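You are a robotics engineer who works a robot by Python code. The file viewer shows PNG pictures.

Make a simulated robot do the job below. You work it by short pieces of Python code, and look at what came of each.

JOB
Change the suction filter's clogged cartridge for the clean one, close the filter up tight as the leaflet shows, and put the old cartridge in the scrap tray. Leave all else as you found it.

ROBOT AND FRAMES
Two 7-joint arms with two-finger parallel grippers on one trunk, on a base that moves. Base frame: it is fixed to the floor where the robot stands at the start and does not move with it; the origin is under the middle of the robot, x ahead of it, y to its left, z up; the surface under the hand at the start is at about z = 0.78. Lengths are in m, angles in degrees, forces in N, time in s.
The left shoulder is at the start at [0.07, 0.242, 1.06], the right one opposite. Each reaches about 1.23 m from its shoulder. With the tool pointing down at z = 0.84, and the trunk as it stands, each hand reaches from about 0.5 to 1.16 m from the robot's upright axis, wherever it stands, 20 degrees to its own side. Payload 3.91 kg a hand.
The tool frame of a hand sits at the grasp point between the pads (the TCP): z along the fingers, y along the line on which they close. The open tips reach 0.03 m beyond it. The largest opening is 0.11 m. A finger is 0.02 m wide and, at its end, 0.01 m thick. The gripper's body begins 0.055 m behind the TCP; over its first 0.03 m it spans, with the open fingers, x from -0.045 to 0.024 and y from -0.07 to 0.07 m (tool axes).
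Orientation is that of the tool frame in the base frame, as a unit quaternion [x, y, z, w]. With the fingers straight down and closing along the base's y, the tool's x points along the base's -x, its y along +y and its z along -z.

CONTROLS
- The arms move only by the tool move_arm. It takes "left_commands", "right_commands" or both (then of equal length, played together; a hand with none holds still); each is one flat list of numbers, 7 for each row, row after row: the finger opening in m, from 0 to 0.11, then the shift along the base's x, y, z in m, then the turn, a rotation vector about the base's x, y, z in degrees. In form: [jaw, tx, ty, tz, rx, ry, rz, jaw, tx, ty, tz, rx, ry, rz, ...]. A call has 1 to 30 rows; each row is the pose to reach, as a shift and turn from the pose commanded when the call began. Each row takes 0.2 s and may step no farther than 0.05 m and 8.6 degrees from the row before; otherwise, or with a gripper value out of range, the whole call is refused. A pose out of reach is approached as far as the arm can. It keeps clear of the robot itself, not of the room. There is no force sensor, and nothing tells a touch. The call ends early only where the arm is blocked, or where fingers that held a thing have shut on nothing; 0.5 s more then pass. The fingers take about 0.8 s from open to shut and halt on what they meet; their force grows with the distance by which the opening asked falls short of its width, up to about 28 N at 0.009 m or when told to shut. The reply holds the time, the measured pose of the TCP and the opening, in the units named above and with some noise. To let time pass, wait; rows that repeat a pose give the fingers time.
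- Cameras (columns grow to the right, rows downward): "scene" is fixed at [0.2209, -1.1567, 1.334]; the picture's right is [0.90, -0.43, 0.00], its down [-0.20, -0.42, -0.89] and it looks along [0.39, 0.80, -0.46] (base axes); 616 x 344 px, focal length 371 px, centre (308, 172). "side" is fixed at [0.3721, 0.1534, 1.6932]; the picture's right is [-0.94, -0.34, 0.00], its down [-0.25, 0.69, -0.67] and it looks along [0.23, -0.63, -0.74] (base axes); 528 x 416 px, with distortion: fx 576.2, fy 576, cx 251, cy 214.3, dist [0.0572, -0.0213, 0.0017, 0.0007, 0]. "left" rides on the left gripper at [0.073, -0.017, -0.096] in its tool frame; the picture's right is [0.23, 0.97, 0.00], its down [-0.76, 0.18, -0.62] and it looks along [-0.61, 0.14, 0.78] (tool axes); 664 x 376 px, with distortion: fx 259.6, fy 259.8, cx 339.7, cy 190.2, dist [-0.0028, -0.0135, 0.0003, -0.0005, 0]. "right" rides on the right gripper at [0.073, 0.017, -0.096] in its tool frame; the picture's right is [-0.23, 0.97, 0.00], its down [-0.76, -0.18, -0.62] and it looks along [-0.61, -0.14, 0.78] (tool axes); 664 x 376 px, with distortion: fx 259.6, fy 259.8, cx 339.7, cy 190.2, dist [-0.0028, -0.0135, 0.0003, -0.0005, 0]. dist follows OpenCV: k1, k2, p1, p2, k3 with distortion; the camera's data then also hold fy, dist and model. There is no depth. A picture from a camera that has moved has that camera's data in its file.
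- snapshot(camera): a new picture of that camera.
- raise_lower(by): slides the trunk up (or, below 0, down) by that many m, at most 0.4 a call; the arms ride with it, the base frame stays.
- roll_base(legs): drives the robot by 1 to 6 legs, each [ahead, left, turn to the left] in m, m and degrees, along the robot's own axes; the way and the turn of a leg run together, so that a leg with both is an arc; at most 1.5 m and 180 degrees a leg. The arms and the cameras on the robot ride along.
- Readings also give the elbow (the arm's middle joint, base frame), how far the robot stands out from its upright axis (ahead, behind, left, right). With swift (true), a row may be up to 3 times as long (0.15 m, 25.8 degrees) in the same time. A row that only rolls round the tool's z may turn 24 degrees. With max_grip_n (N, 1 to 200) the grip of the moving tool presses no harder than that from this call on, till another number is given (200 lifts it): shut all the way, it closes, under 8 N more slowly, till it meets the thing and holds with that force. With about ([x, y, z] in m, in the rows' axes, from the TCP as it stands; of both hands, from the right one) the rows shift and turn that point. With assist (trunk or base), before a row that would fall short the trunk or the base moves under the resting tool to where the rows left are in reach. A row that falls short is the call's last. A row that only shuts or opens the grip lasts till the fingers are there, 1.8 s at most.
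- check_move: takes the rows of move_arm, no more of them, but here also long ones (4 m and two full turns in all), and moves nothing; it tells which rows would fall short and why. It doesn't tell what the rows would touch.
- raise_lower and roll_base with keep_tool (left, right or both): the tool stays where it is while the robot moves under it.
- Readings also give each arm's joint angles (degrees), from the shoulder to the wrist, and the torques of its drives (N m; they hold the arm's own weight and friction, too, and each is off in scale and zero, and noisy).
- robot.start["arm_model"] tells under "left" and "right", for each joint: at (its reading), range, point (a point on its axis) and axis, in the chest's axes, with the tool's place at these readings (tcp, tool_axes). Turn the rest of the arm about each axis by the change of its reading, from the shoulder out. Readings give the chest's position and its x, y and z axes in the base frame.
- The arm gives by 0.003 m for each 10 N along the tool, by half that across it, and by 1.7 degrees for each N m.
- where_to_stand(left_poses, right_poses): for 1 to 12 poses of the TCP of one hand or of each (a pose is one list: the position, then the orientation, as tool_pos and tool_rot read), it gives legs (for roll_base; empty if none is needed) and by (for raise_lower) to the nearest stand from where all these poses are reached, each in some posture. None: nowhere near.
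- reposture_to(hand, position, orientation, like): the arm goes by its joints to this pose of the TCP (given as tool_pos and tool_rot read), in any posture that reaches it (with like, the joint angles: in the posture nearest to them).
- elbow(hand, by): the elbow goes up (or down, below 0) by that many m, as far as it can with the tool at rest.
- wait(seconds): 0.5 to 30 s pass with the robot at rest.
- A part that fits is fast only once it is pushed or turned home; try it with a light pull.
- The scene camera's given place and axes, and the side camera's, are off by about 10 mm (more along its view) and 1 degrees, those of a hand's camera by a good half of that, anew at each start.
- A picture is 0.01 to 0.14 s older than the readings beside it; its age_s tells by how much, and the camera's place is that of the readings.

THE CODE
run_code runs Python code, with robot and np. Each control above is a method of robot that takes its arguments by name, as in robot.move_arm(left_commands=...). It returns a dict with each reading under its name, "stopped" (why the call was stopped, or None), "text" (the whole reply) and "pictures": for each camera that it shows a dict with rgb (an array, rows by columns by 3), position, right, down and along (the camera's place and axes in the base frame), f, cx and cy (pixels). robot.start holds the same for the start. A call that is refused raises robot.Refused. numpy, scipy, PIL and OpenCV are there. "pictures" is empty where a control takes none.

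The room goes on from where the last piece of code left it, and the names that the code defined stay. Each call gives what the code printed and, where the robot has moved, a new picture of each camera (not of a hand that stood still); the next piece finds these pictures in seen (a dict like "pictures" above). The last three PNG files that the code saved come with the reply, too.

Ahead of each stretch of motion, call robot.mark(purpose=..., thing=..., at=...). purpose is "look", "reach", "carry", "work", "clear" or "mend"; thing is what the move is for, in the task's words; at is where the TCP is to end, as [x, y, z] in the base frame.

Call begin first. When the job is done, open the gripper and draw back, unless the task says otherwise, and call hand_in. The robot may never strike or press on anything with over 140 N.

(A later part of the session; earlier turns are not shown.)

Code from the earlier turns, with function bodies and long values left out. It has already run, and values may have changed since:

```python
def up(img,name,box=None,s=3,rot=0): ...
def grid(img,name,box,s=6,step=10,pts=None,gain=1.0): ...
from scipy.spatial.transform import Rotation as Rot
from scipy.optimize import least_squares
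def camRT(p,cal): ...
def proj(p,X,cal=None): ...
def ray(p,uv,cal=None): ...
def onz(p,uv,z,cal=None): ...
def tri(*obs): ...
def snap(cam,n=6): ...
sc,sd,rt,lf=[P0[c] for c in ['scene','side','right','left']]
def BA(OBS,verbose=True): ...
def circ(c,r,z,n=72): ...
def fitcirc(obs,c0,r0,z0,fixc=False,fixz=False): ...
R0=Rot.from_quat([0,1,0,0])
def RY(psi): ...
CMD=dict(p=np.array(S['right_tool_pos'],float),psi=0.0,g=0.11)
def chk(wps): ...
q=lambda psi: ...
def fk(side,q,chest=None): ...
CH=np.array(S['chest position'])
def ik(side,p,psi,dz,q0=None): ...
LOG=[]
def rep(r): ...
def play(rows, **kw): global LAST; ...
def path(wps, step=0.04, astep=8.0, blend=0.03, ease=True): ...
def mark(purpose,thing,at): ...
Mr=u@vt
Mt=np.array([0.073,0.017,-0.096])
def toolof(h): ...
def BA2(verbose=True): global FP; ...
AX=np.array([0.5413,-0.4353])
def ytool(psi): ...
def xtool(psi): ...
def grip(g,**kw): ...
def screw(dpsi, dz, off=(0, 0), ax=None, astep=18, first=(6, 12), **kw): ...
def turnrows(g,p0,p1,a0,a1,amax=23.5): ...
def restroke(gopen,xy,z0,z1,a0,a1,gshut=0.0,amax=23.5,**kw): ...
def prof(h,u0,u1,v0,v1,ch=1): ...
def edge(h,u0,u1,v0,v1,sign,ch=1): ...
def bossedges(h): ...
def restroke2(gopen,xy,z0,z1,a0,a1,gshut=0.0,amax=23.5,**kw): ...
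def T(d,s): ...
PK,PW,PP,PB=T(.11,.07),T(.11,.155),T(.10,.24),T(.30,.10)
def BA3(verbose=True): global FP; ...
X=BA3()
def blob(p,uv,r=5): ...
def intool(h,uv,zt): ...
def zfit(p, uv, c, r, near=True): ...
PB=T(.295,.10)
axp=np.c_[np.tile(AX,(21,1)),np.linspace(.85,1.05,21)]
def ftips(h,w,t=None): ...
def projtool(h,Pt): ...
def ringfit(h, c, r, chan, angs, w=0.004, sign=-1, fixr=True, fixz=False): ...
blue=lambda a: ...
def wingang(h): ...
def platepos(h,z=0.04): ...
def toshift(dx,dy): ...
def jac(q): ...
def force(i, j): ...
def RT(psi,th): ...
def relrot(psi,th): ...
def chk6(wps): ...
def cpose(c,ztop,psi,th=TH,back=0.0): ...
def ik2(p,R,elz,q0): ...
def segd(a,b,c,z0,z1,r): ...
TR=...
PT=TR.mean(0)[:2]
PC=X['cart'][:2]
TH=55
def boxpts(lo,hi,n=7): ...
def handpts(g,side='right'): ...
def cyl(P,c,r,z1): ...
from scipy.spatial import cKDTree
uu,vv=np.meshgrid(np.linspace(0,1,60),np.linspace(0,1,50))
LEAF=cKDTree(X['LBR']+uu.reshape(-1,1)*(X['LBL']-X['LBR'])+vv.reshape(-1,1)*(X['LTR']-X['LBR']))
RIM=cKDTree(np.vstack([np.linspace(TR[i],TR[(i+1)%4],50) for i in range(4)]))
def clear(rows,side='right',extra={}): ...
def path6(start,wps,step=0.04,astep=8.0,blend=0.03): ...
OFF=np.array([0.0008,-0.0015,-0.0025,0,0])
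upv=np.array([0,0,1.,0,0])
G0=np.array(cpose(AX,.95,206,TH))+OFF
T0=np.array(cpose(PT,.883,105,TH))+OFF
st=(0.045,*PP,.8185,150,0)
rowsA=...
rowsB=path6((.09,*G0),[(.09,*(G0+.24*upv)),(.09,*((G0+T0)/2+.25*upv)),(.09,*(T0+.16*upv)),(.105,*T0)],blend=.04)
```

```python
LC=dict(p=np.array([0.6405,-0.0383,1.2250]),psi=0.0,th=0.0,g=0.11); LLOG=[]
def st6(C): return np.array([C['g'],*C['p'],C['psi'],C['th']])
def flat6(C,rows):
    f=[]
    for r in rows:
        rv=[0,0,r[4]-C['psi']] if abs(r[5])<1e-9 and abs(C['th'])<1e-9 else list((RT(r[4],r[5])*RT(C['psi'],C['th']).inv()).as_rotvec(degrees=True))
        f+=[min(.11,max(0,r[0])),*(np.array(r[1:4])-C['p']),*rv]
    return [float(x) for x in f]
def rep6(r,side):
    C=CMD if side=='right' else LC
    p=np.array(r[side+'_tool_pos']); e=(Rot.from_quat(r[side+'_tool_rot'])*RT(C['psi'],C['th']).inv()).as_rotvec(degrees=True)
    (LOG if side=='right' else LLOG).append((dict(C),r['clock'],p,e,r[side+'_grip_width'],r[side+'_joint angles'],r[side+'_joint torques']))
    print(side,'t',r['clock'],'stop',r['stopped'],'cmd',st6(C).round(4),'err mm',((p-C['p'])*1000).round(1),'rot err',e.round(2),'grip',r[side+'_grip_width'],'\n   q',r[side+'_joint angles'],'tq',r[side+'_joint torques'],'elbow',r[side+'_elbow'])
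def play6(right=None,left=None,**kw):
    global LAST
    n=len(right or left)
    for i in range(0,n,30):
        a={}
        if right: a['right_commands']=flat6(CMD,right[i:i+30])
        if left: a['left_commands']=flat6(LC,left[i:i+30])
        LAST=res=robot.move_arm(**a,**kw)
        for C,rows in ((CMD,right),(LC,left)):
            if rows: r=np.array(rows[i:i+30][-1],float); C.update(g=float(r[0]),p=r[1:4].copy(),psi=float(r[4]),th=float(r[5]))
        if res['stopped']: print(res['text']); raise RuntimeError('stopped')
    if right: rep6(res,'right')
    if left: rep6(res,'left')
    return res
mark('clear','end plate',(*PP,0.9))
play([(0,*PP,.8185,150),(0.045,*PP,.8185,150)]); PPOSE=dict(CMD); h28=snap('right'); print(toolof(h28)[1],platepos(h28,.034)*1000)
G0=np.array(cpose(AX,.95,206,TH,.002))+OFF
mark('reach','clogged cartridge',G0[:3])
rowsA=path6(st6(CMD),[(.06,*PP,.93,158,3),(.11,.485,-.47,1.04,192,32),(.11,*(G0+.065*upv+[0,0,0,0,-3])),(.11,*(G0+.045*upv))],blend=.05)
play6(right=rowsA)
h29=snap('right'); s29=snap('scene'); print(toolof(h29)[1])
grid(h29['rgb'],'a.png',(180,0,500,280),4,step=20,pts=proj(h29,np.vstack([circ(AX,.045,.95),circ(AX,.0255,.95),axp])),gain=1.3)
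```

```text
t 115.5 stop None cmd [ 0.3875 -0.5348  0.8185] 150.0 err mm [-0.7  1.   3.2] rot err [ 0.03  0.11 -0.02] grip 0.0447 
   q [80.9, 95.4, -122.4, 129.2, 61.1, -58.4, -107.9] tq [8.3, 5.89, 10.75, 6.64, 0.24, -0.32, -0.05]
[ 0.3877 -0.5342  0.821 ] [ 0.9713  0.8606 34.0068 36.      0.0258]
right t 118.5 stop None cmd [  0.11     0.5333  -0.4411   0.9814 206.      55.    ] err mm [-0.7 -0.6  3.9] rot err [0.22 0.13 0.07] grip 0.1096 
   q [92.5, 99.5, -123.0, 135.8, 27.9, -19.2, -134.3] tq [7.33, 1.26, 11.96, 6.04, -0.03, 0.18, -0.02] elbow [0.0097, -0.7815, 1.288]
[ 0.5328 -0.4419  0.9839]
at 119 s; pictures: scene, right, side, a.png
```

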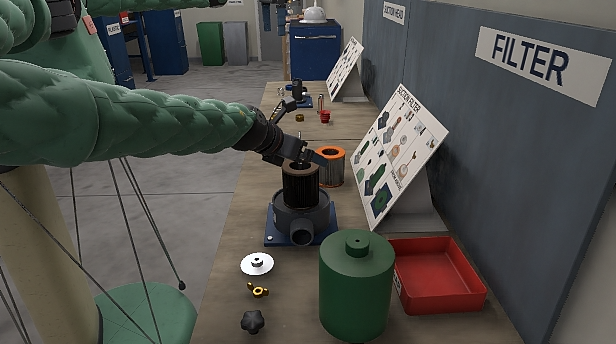

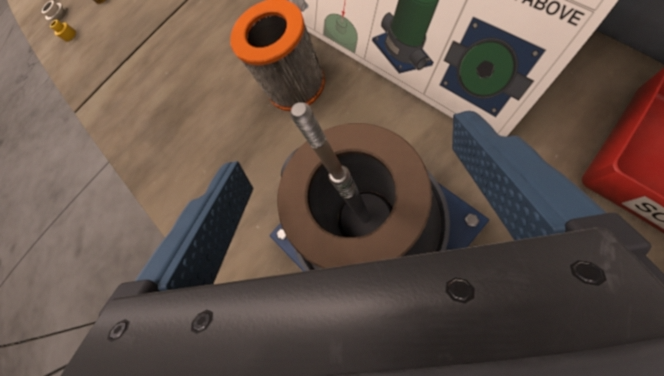

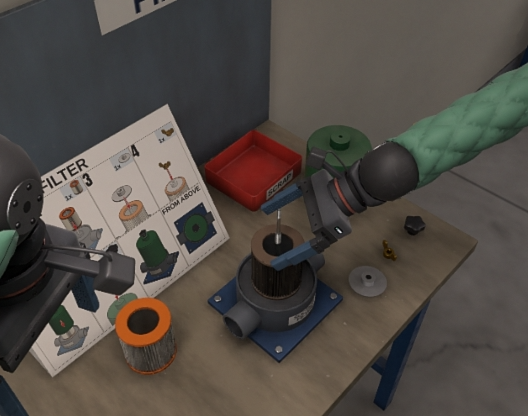

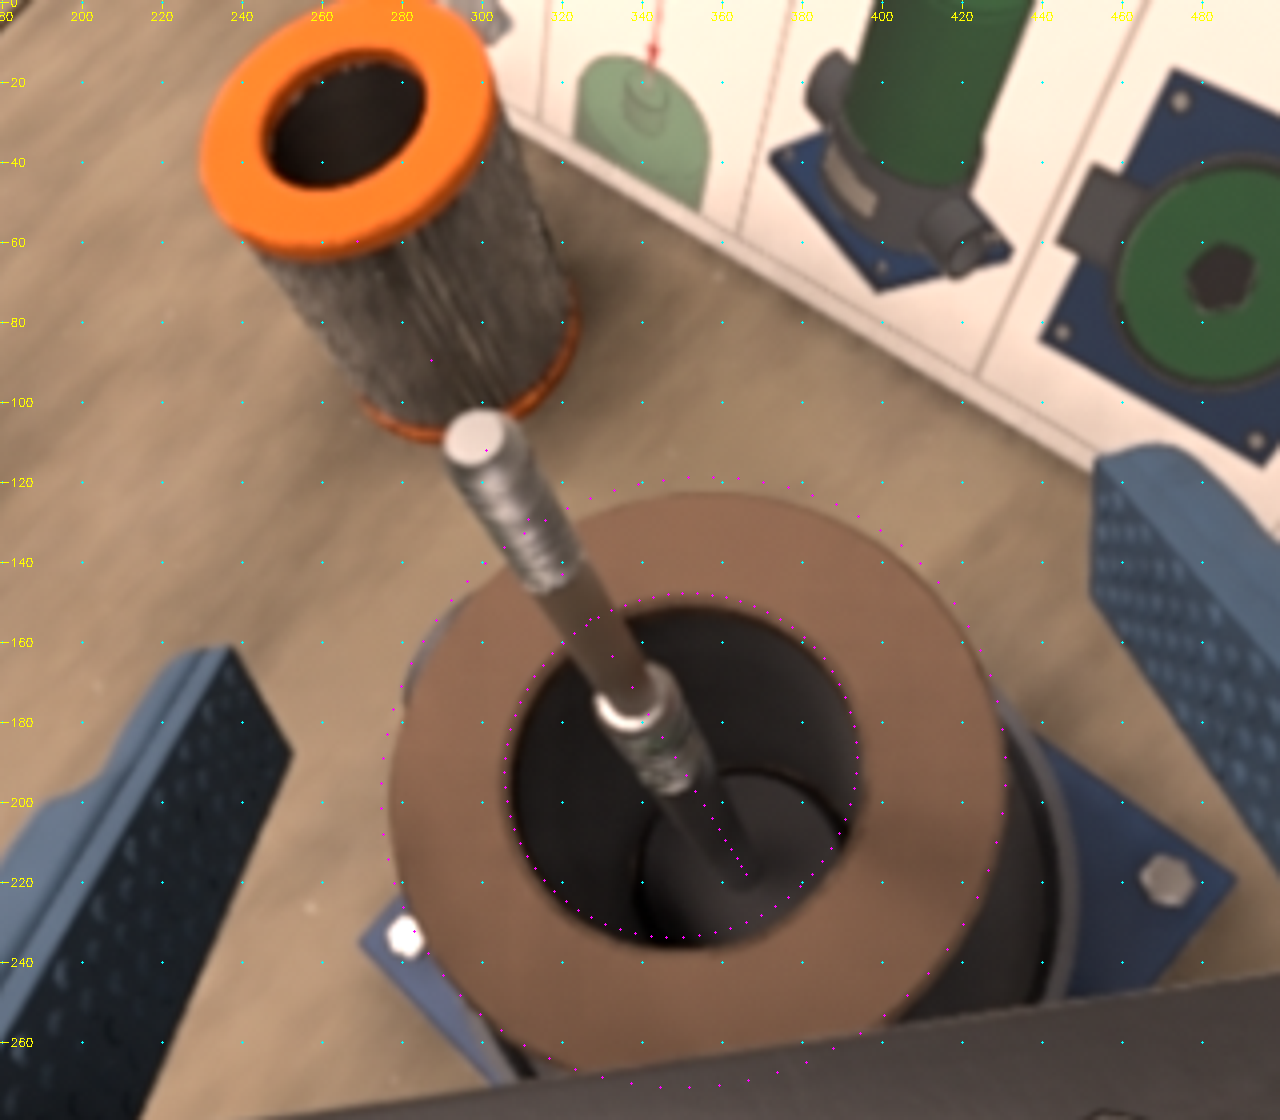

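```python
G0=G0+[0,0.001,0,0,0]
play6(right=[np.r_[.11,G0+d*upv] for d in (.03,.01,0)]+[np.r_[0,G0]])
h30=snap('right'); s30=snap('scene'); print(toolof(h30)[1])
mark('carry','clogged cartridge: to the scrap tray',T0[:3])
play6(right=[np.r_[0,G0+d*upv] for d in (.002,.005)])
h31=snap('right'); s31=snap('scene'); print(toolof(h31)[1],force(-1,-2))
grid(h30['rgb'],'a.png',(100,0,520,280),3,step=20,gain=1.3)
grid(h31['rgb'],'b.png',(100,0,520,280),3,step=20,gain=1.3)
grid(s31['rgb'],'c.png',(250,95,350,225),8,gain=1.5)
```

```text
right t 120.5 stop None cmd [  0.       0.5333  -0.4401   0.9364 206.      55.    ] err mm [-1.8  0.5  2.9] rot err [0.32 0.15 0.13] grip 0.0882 
   q [90.3, 96.3, -127.2, 133.1, 7.7, -17.1, -116.2] tq [7.25, 0.58, 10.12, 6.0, -0.39, -0.16, 0.24] elbow [0.0431, -0.7826, 1.2863]
[ 0.5309 -0.4399  0.9398]
right t 121.3 stop None cmd [  0.       0.5333  -0.4401   0.9414 206.      55.    ] err mm [-1.9 -0.2  4.7] rot err [0.04 0.25 0.11] grip 0.0882 
   q [89.5, 96.6, -125.8, 133.5, 9.7, -17.5, -118.0] tq [9.65, 1.56, 12.15, 6.75, -0.18, 0.23, -0.05] elbow [0.038, -0.7826, 1.2943]
[ 0.5314 -0.4389  0.9454] (array([-1.6, -0.6,  5.2]), array([ 0.6 ,  0.36,  0.1 , -0.49,  0.37,  0.08, -0.29]))
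at 121 s; pictures: scene, right, side, a.png, b.png, c.png
```

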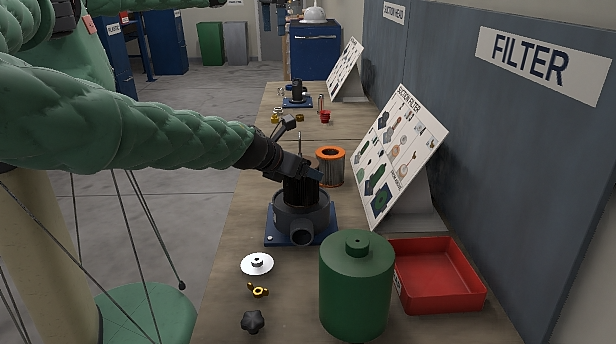

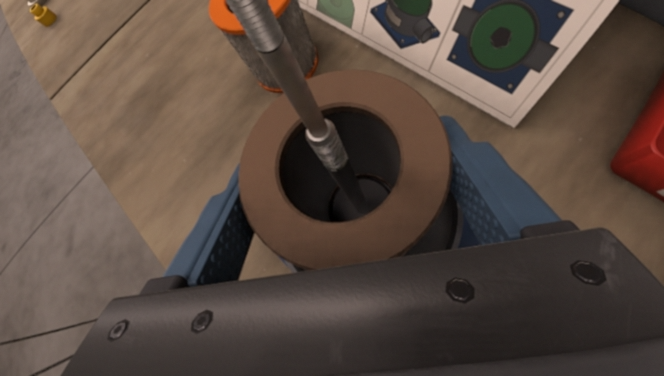

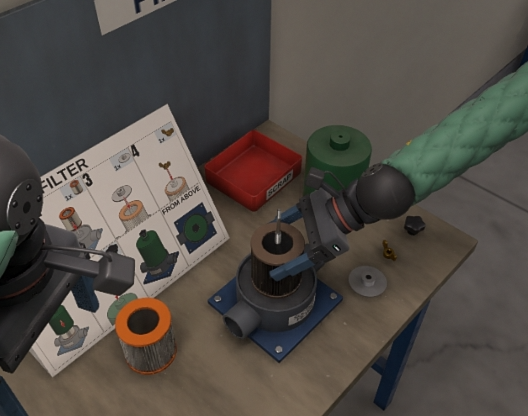

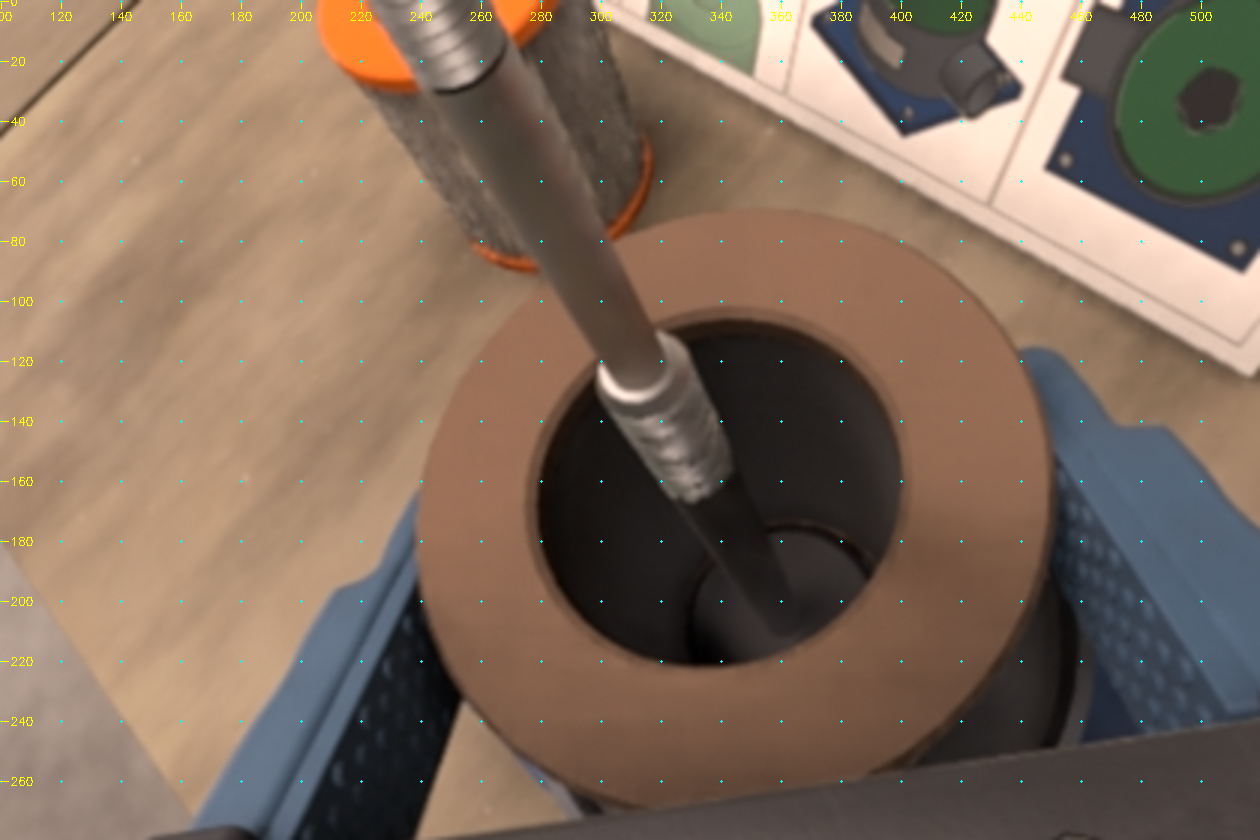

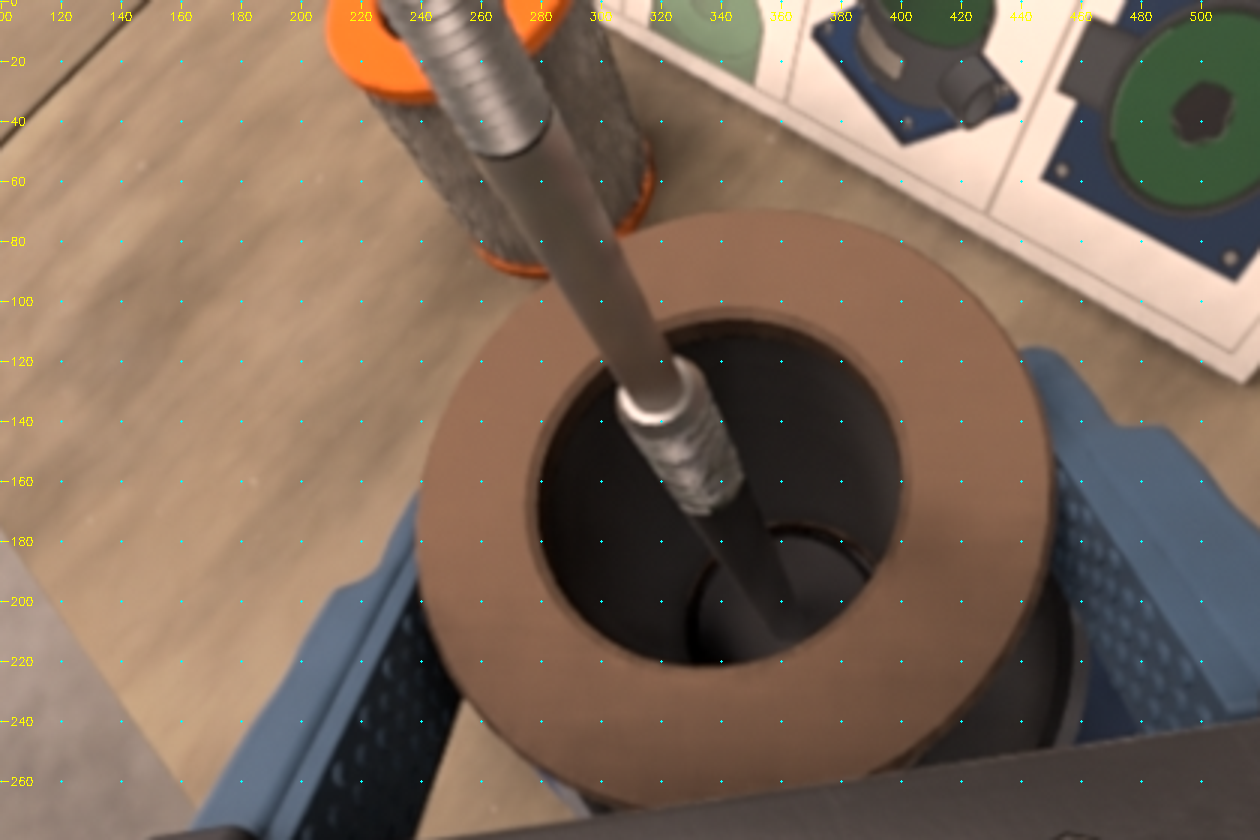

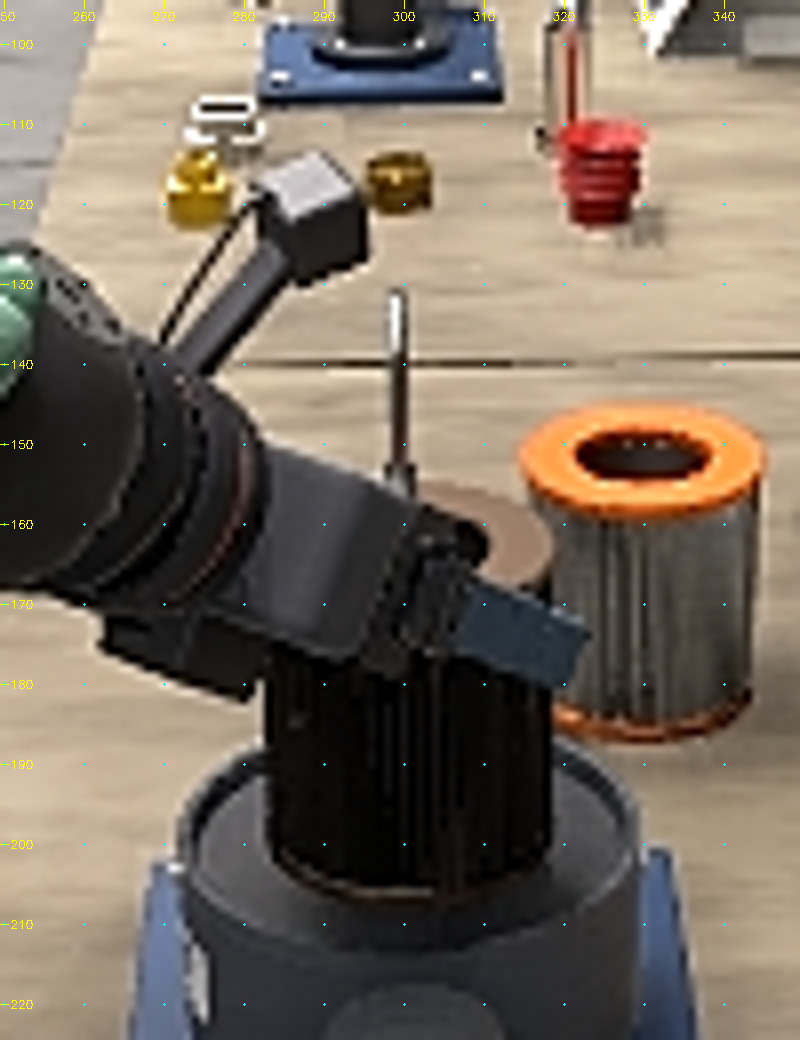

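```python
T0=np.array(cpose(PT,.883,105,TH,.002))+OFF
rowsB=[np.r_[0,G0+d*upv] for d in (.012,.025)]
rowsB+=path6(rowsB[-1],[(0,*(G0+.245*upv)),(0,*((G0+T0)/2+.25*upv)),(0,*(T0+.16*upv)),(0,*(T0+.012*upv))],blend=.04)
LG=np.array(cpose(PC,.88,128,TH,.002))+[0,0,-.002,0,0]
def resamp(start,rows,n):
    A=np.array([start]+rows); t=np.linspace(0,len(rows),n+1)[1:]; return [np.array([np.interp(x,np.arange(len(A)),A[:,k]) for k in range(6)]) for x in t]
rowsL=path6(st6(LC),[(.11,*(LG+.10*upv+[-.015,.02,0,-8,-4])),(.11,*(LG+.05*upv))],blend=.05); print(len(rowsB),len(rowsL))
rowsL=resamp(st6(LC),rowsL,len(rowsB))
clear(rowsL+[np.r_[.11,LG]],'left',extra=dict(cart=(PC,.045,.88)))
print(min(np.linalg.norm(a[1:4]-b[1:4]) for a,b in zip(rowsB,rowsL)))
print(robot.check_move(right_commands=flat6(CMD,rowsB),left_commands=flat6(LC,rowsL))['text'])
LF=np.array(cpose(AX,.95,128,TH,.002))
print(robot.check_move(left_commands=flat6(LC,rowsL[::3]+[np.r_[.1,x] for x in (LG,LG+.28*upv,LF+.22*upv,LF)]))['text'])
```

```text
24 19
{('body', 'cart'): 0.008, ('fing', 'cart'): 0.01}
0.36285562688512624
every row is in reach
every row is in reach
at 121 s; pictures: scene, side
```

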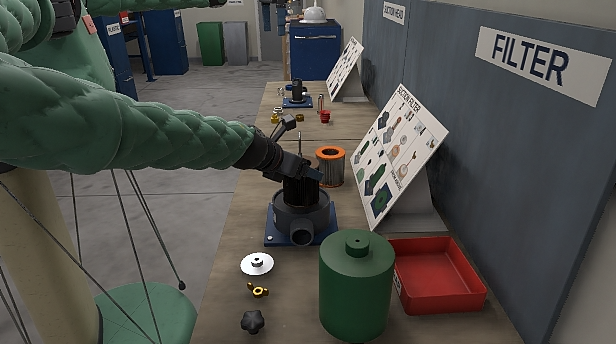

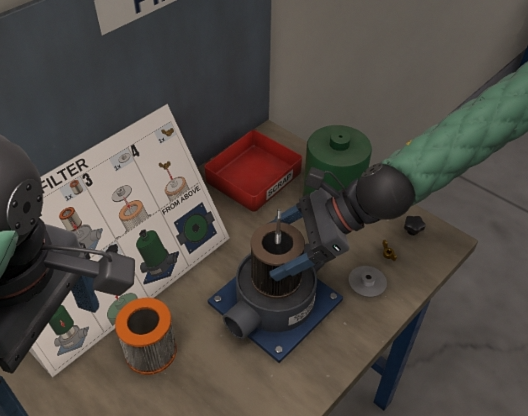

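```python
play6(right=rowsB)
h32=snap('right'); s32=snap('scene',10); d32=snap('side',10); R_,t32=toolof(h32); print(t32)
c32=t32+R_@[0,0,.012]
pts=np.vstack([circ(c32,.045,c32[2]+.018),circ(c32,.045,c32[2]-.082)])
grid(s32['rgb'],'a.png',(340,160,510,330),6,pts=proj(sc,pts),gain=1.5)
grid(d32['rgb'],'b.png',(190,100,340,340),5,pts=proj(sd,np.vstack([pts,axp])),gain=1.5)
grid(s32['rgb'],'c.png',(265,150,335,225),14,step=5,pts=proj(sc,axp),gain=1.5)
```

```text
right t 126.6 stop None cmd [  0.       0.6887  -0.7326   0.8814 105.      55.    ] err mm [-0.1  0.7  1. ] rot err [ 0.37  0.04 -0.05] grip 0.0882 
   q [70.9, 74.4, -101.5, 99.5, 25.5, -83.6, -58.9] tq [34.8, 12.77, 15.64, 1.49, -0.65, -0.91, -0.1] elbow [0.2388, -0.756, 1.2448]
[ 0.6884 -0.7321  0.8815]
at 127 s; pictures: scene, right, side, a.png, b.png, c.png
```

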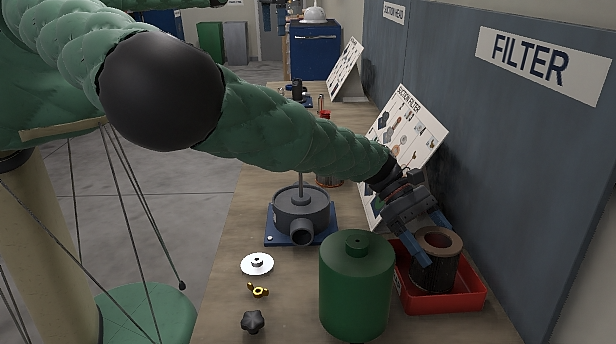

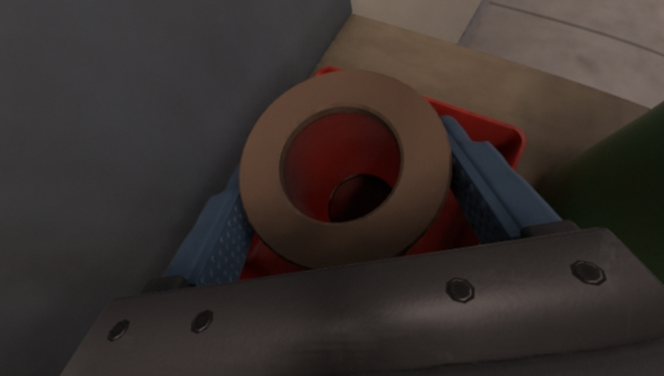

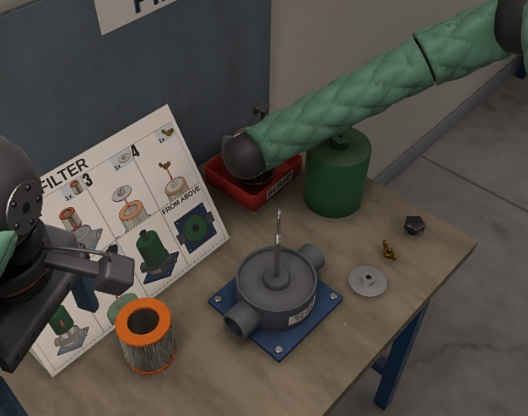

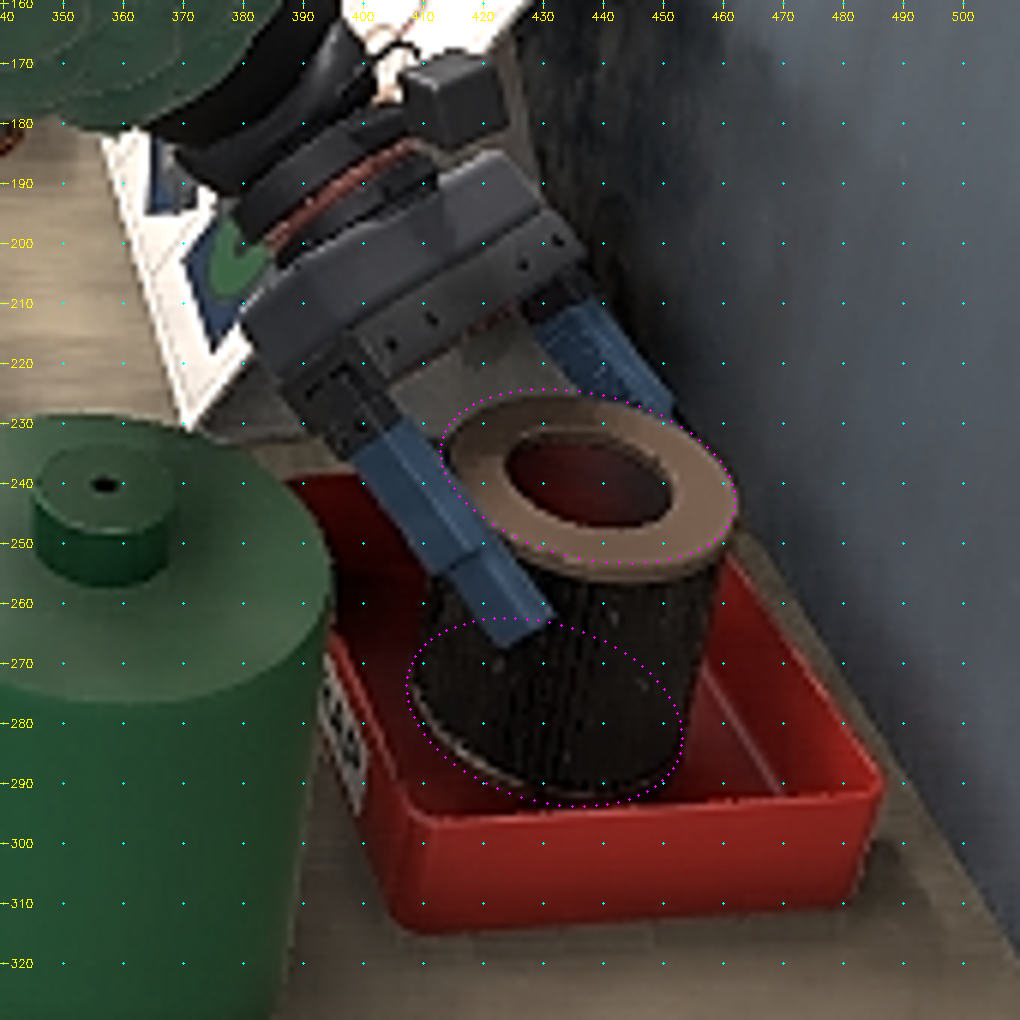

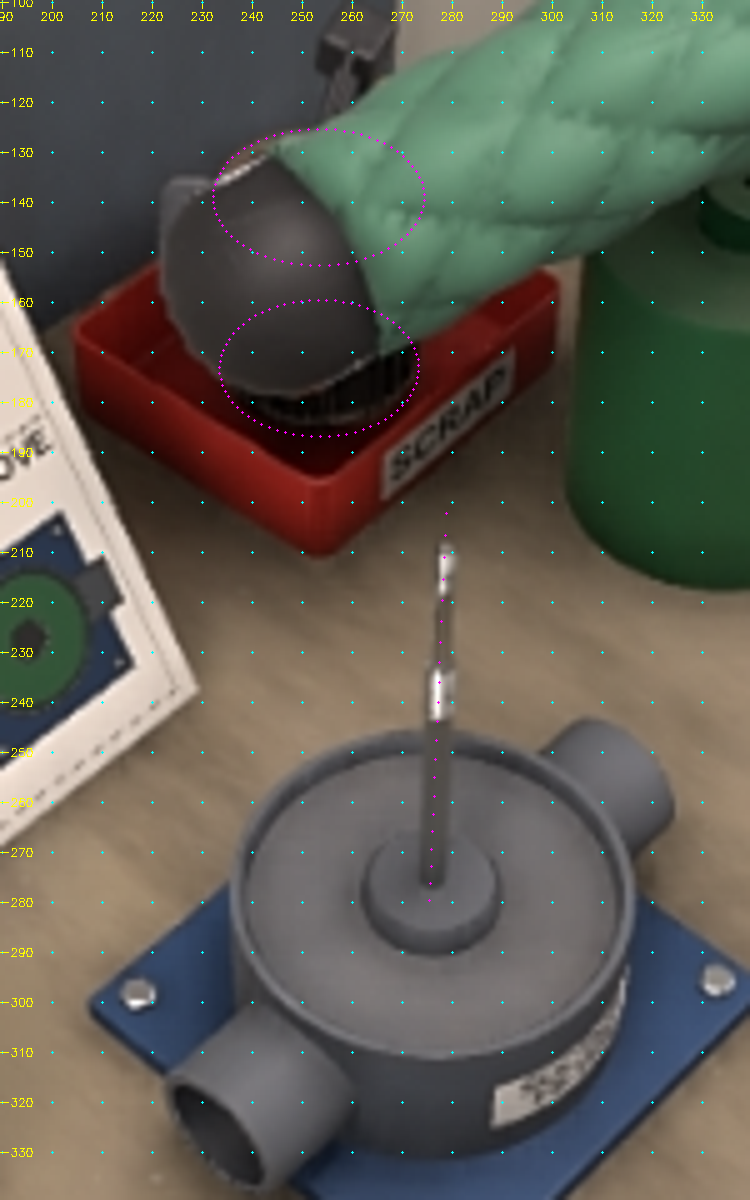

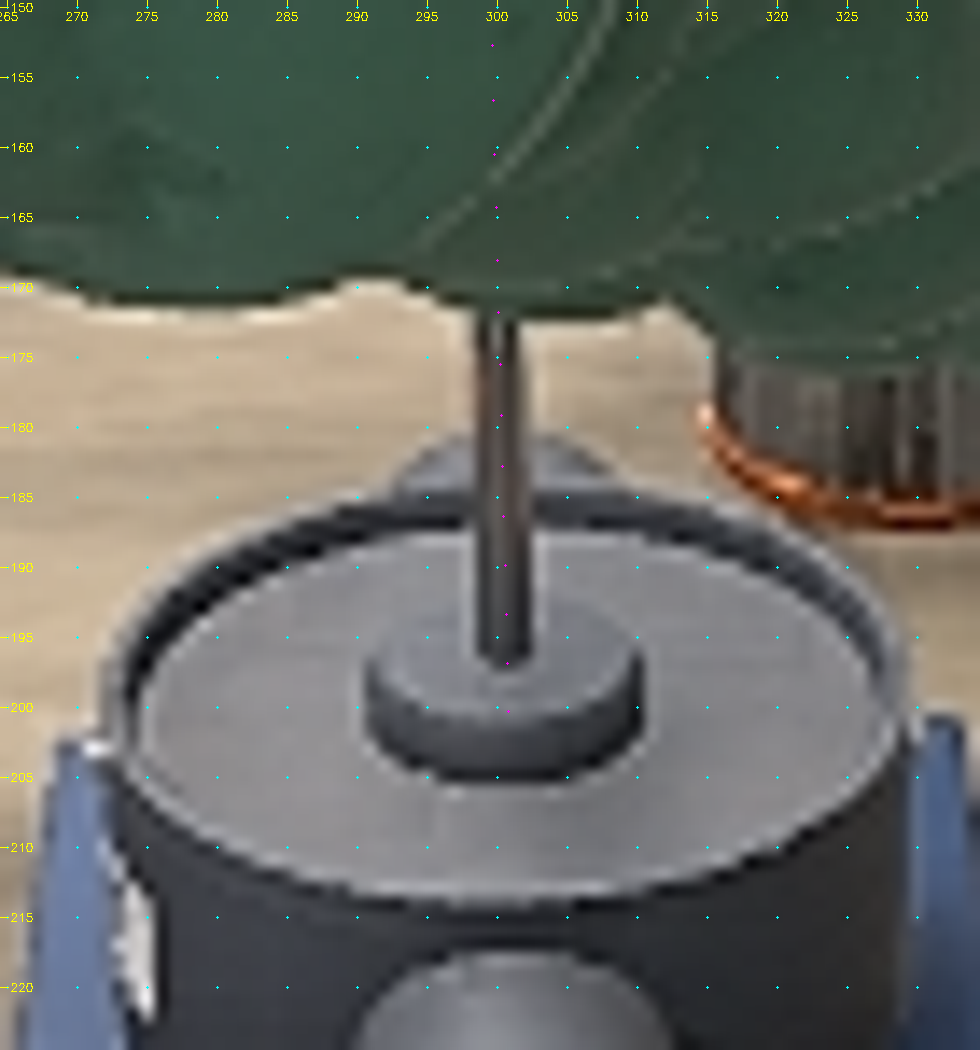

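```python
play6(right=[np.r_[0,T0+.004*upv],np.r_[0,T0-.0005*upv]]); print(force(-1,-2))
mark('clear','clogged cartridge',(0.355,-0.60,0.90))
play6(right=[np.r_[0.11,T0-.0005*upv]])
h33=snap('right'); grid(h33['rgb'],'a.png',(100,0,520,280),3,step=20,gain=1.8)
rowsR=path6(st6(CMD),[(.11,*(T0+.15*upv+[0,.01,0,2,-3])),(.08,.50,-.66,1.05,130,22),(.045,.355,-.60,.99,148,2),(.045,.355,-.60,.90,150,0)],blend=.06,step=.04)
clear(rowsR,extra=dict(old=(PT,.045,.882),boss=(PB,.02,.95)))
rowsL=path6(st6(LC),[(.11,*(LG+.10*upv+[-.015,.02,0,-8,-4])),(.11,*(LG+.05*upv))],blend=.05); n=max(len(rowsL),len(rowsR)); print(len(rowsR),len(rowsL))
rowsL=resamp(st6(LC),rowsL,n); rowsR=resamp(st6(CMD),rowsR,n)
print(robot.check_move(right_commands=flat6(CMD,rowsR),left_commands=flat6(LC,rowsL))['text'])
```

```text
right t 127.4 stop None cmd [  0.       0.6887  -0.7326   0.8689 105.      55.    ] err mm [-0.3  1.6  4.6] rot err [ 0.04 -0.3   0.1 ] grip 0.0882 
   q [70.1, 73.9, -101.6, 98.8, 24.9, -83.2, -58.1] tq [25.2, 12.18, 10.82, 1.45, 0.8, -0.57, -0.05] elbow [0.238, -0.7484, 1.2412]
(array([ -2.6,  -0.6, -10.3]), array([-2.22, -0.53,  0.88,  0.06, -0.19, -0.05,  0.05]))
right t 128.7 stop None cmd [  0.11     0.6887  -0.7326   0.8689 105.      55.    ] err mm [-0.7  1.7  2.5] rot err [ 0.04 -0.3   0.1 ] grip 0.1101 
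   q [70.0, 73.9, -101.6, 98.7, 24.8, -83.1, -57.9] tq [32.09, 13.06, 14.73, 1.98, -0.48, -0.79, -0.16] elbow [0.2428, -0.7535, 1.2417]
{('body', 'bowl'): 0.042, ('body', 'old'): 0.019, ('body', 'leaf'): 0.027, ('body', 'rim'): 0.048, ('fing', 'bowl'): 0.041, ('fing', 'old'): 0.009, ('fing', 'boss'): 0.057, ('fing', 'rim'): 0.034}
16 19
every row is in reach
at 129 s; pictures: scene, right, side, a.png
```

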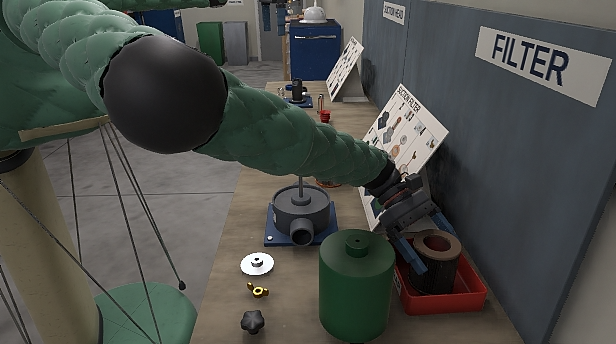

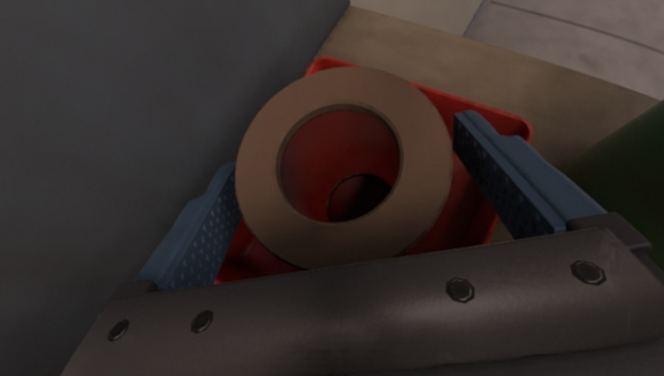

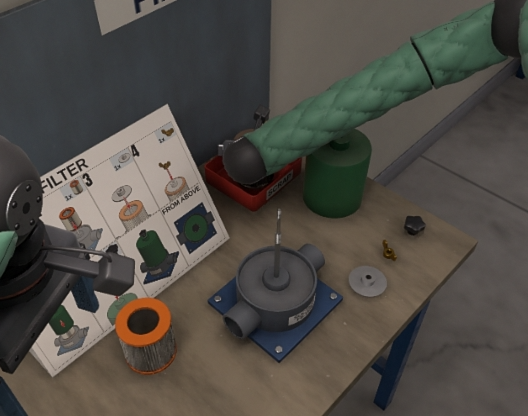

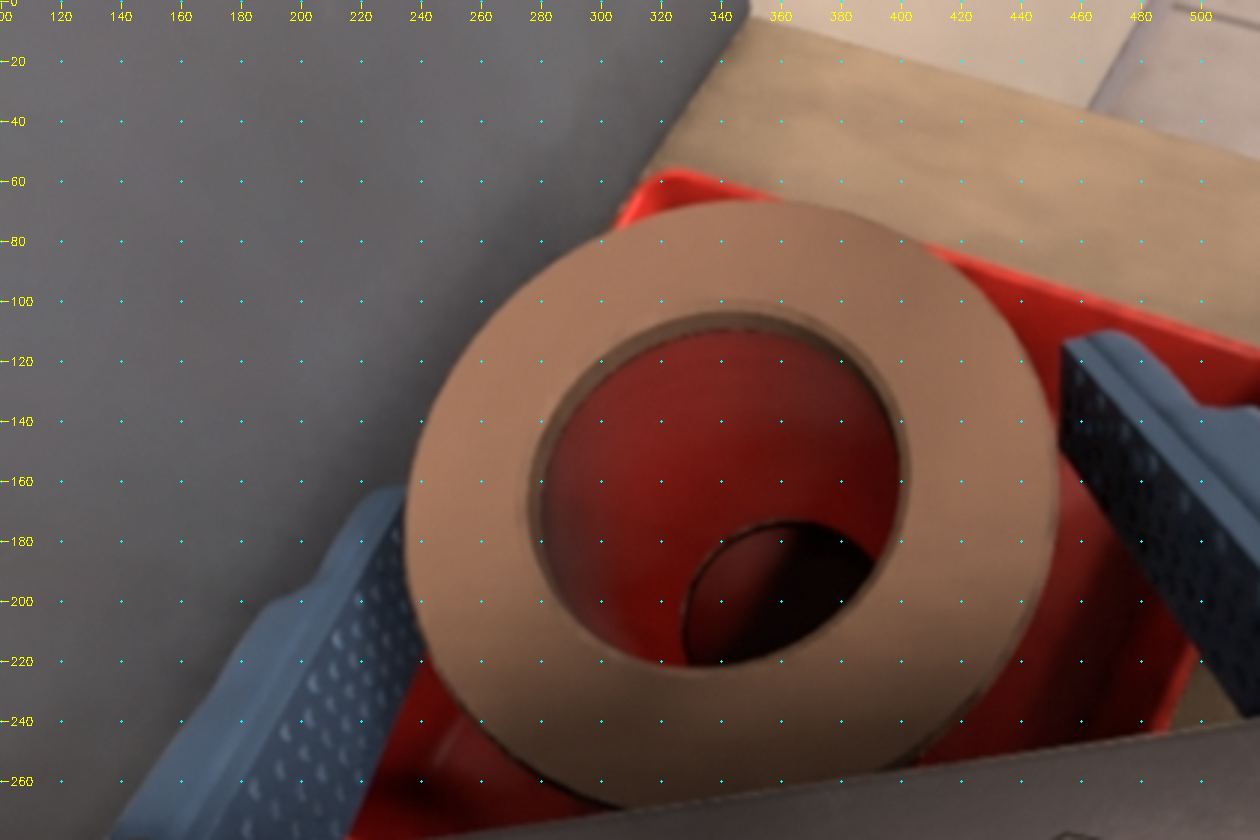

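```python
mark('reach','clean cartridge',LG[:3])
play6(right=rowsR,left=rowsL)
l1=snap('left'); h34=snap('right'); s34=snap('scene',10); d34=snap('side',10)
Ml=np.diag([1,-1,1.])@Mr@np.diag([-1,1,1.]); Mlt=Mt*[1,-1,1]
def toolof(h):
    M,m=(Mr,Mt) if h['cam']=='right' else (Ml,Mlt)
    R,t=camRT(h,np.zeros(6)); Rt=R@M.T; return Rt, t-Rt@m
print(toolof(lf),toolof(l1))
grid(l1['rgb'],'a.png',(0,0,664,376),2,step=20,pts=proj(l1,np.vstack([circ(PC,.045,.878),circ(PC,.0255,.878),axp,ftips(l1,.11),np.array(list(X.values()))])),gain=1.3)
grid(l1['rgb'],'b.png',(190,70,480,280),5,step=10,pts=proj(l1,np.vstack([circ(PC,.045,.878),circ(PC,.0255,.878),axp,ftips(l1,.11)])),gain=1.3)
```

```text
right t 133.9 stop None cmd [  0.045   0.355  -0.6     0.9   150.      0.   ] err mm [-1.6  0.1  5.3] rot err [-0.   -0.   -0.02] grip 0.0448 
   q [73.0, 107.7, -106.0, 131.8, 70.7, -62.6, -122.0] tq [-0.3, 11.9, 11.44, 3.69, 0.33, -0.22, -0.02] elbow [-0.0589, -0.7693, 1.3393]
left t 133.9 stop None cmd [  0.11     0.7086  -0.259    0.9169 128.      55.    ] err mm [-1.1  2.   1.2] rot err [ 0.06  0.24 -0.06] grip 0.1103 
   q [49.7, 15.3, -75.2, 102.6, -156.1, 51.0, 35.0] tq [45.0, -0.11, 7.35, 11.05, -0.32, -0.88, 0.61] elbow [0.4822, 0.3489, 0.9721]
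(array([[-1.    ,  0.0015,  0.0028],
       [ 0.0016,  1.    ,  0.0017],
       [-0.0028,  0.0017, -1.    ]]), array([ 0.6406, -0.0383,  1.2262])) (array([[ 0.3581, -0.7874,  0.5017],
       [-0.4545, -0.6164, -0.643 ],
       [ 0.8156,  0.0023, -0.5786]]), array([ 0.7065, -0.256 ,  0.9187]))
at 134 s; pictures: scene, right, left, side, a.png, b.png
```

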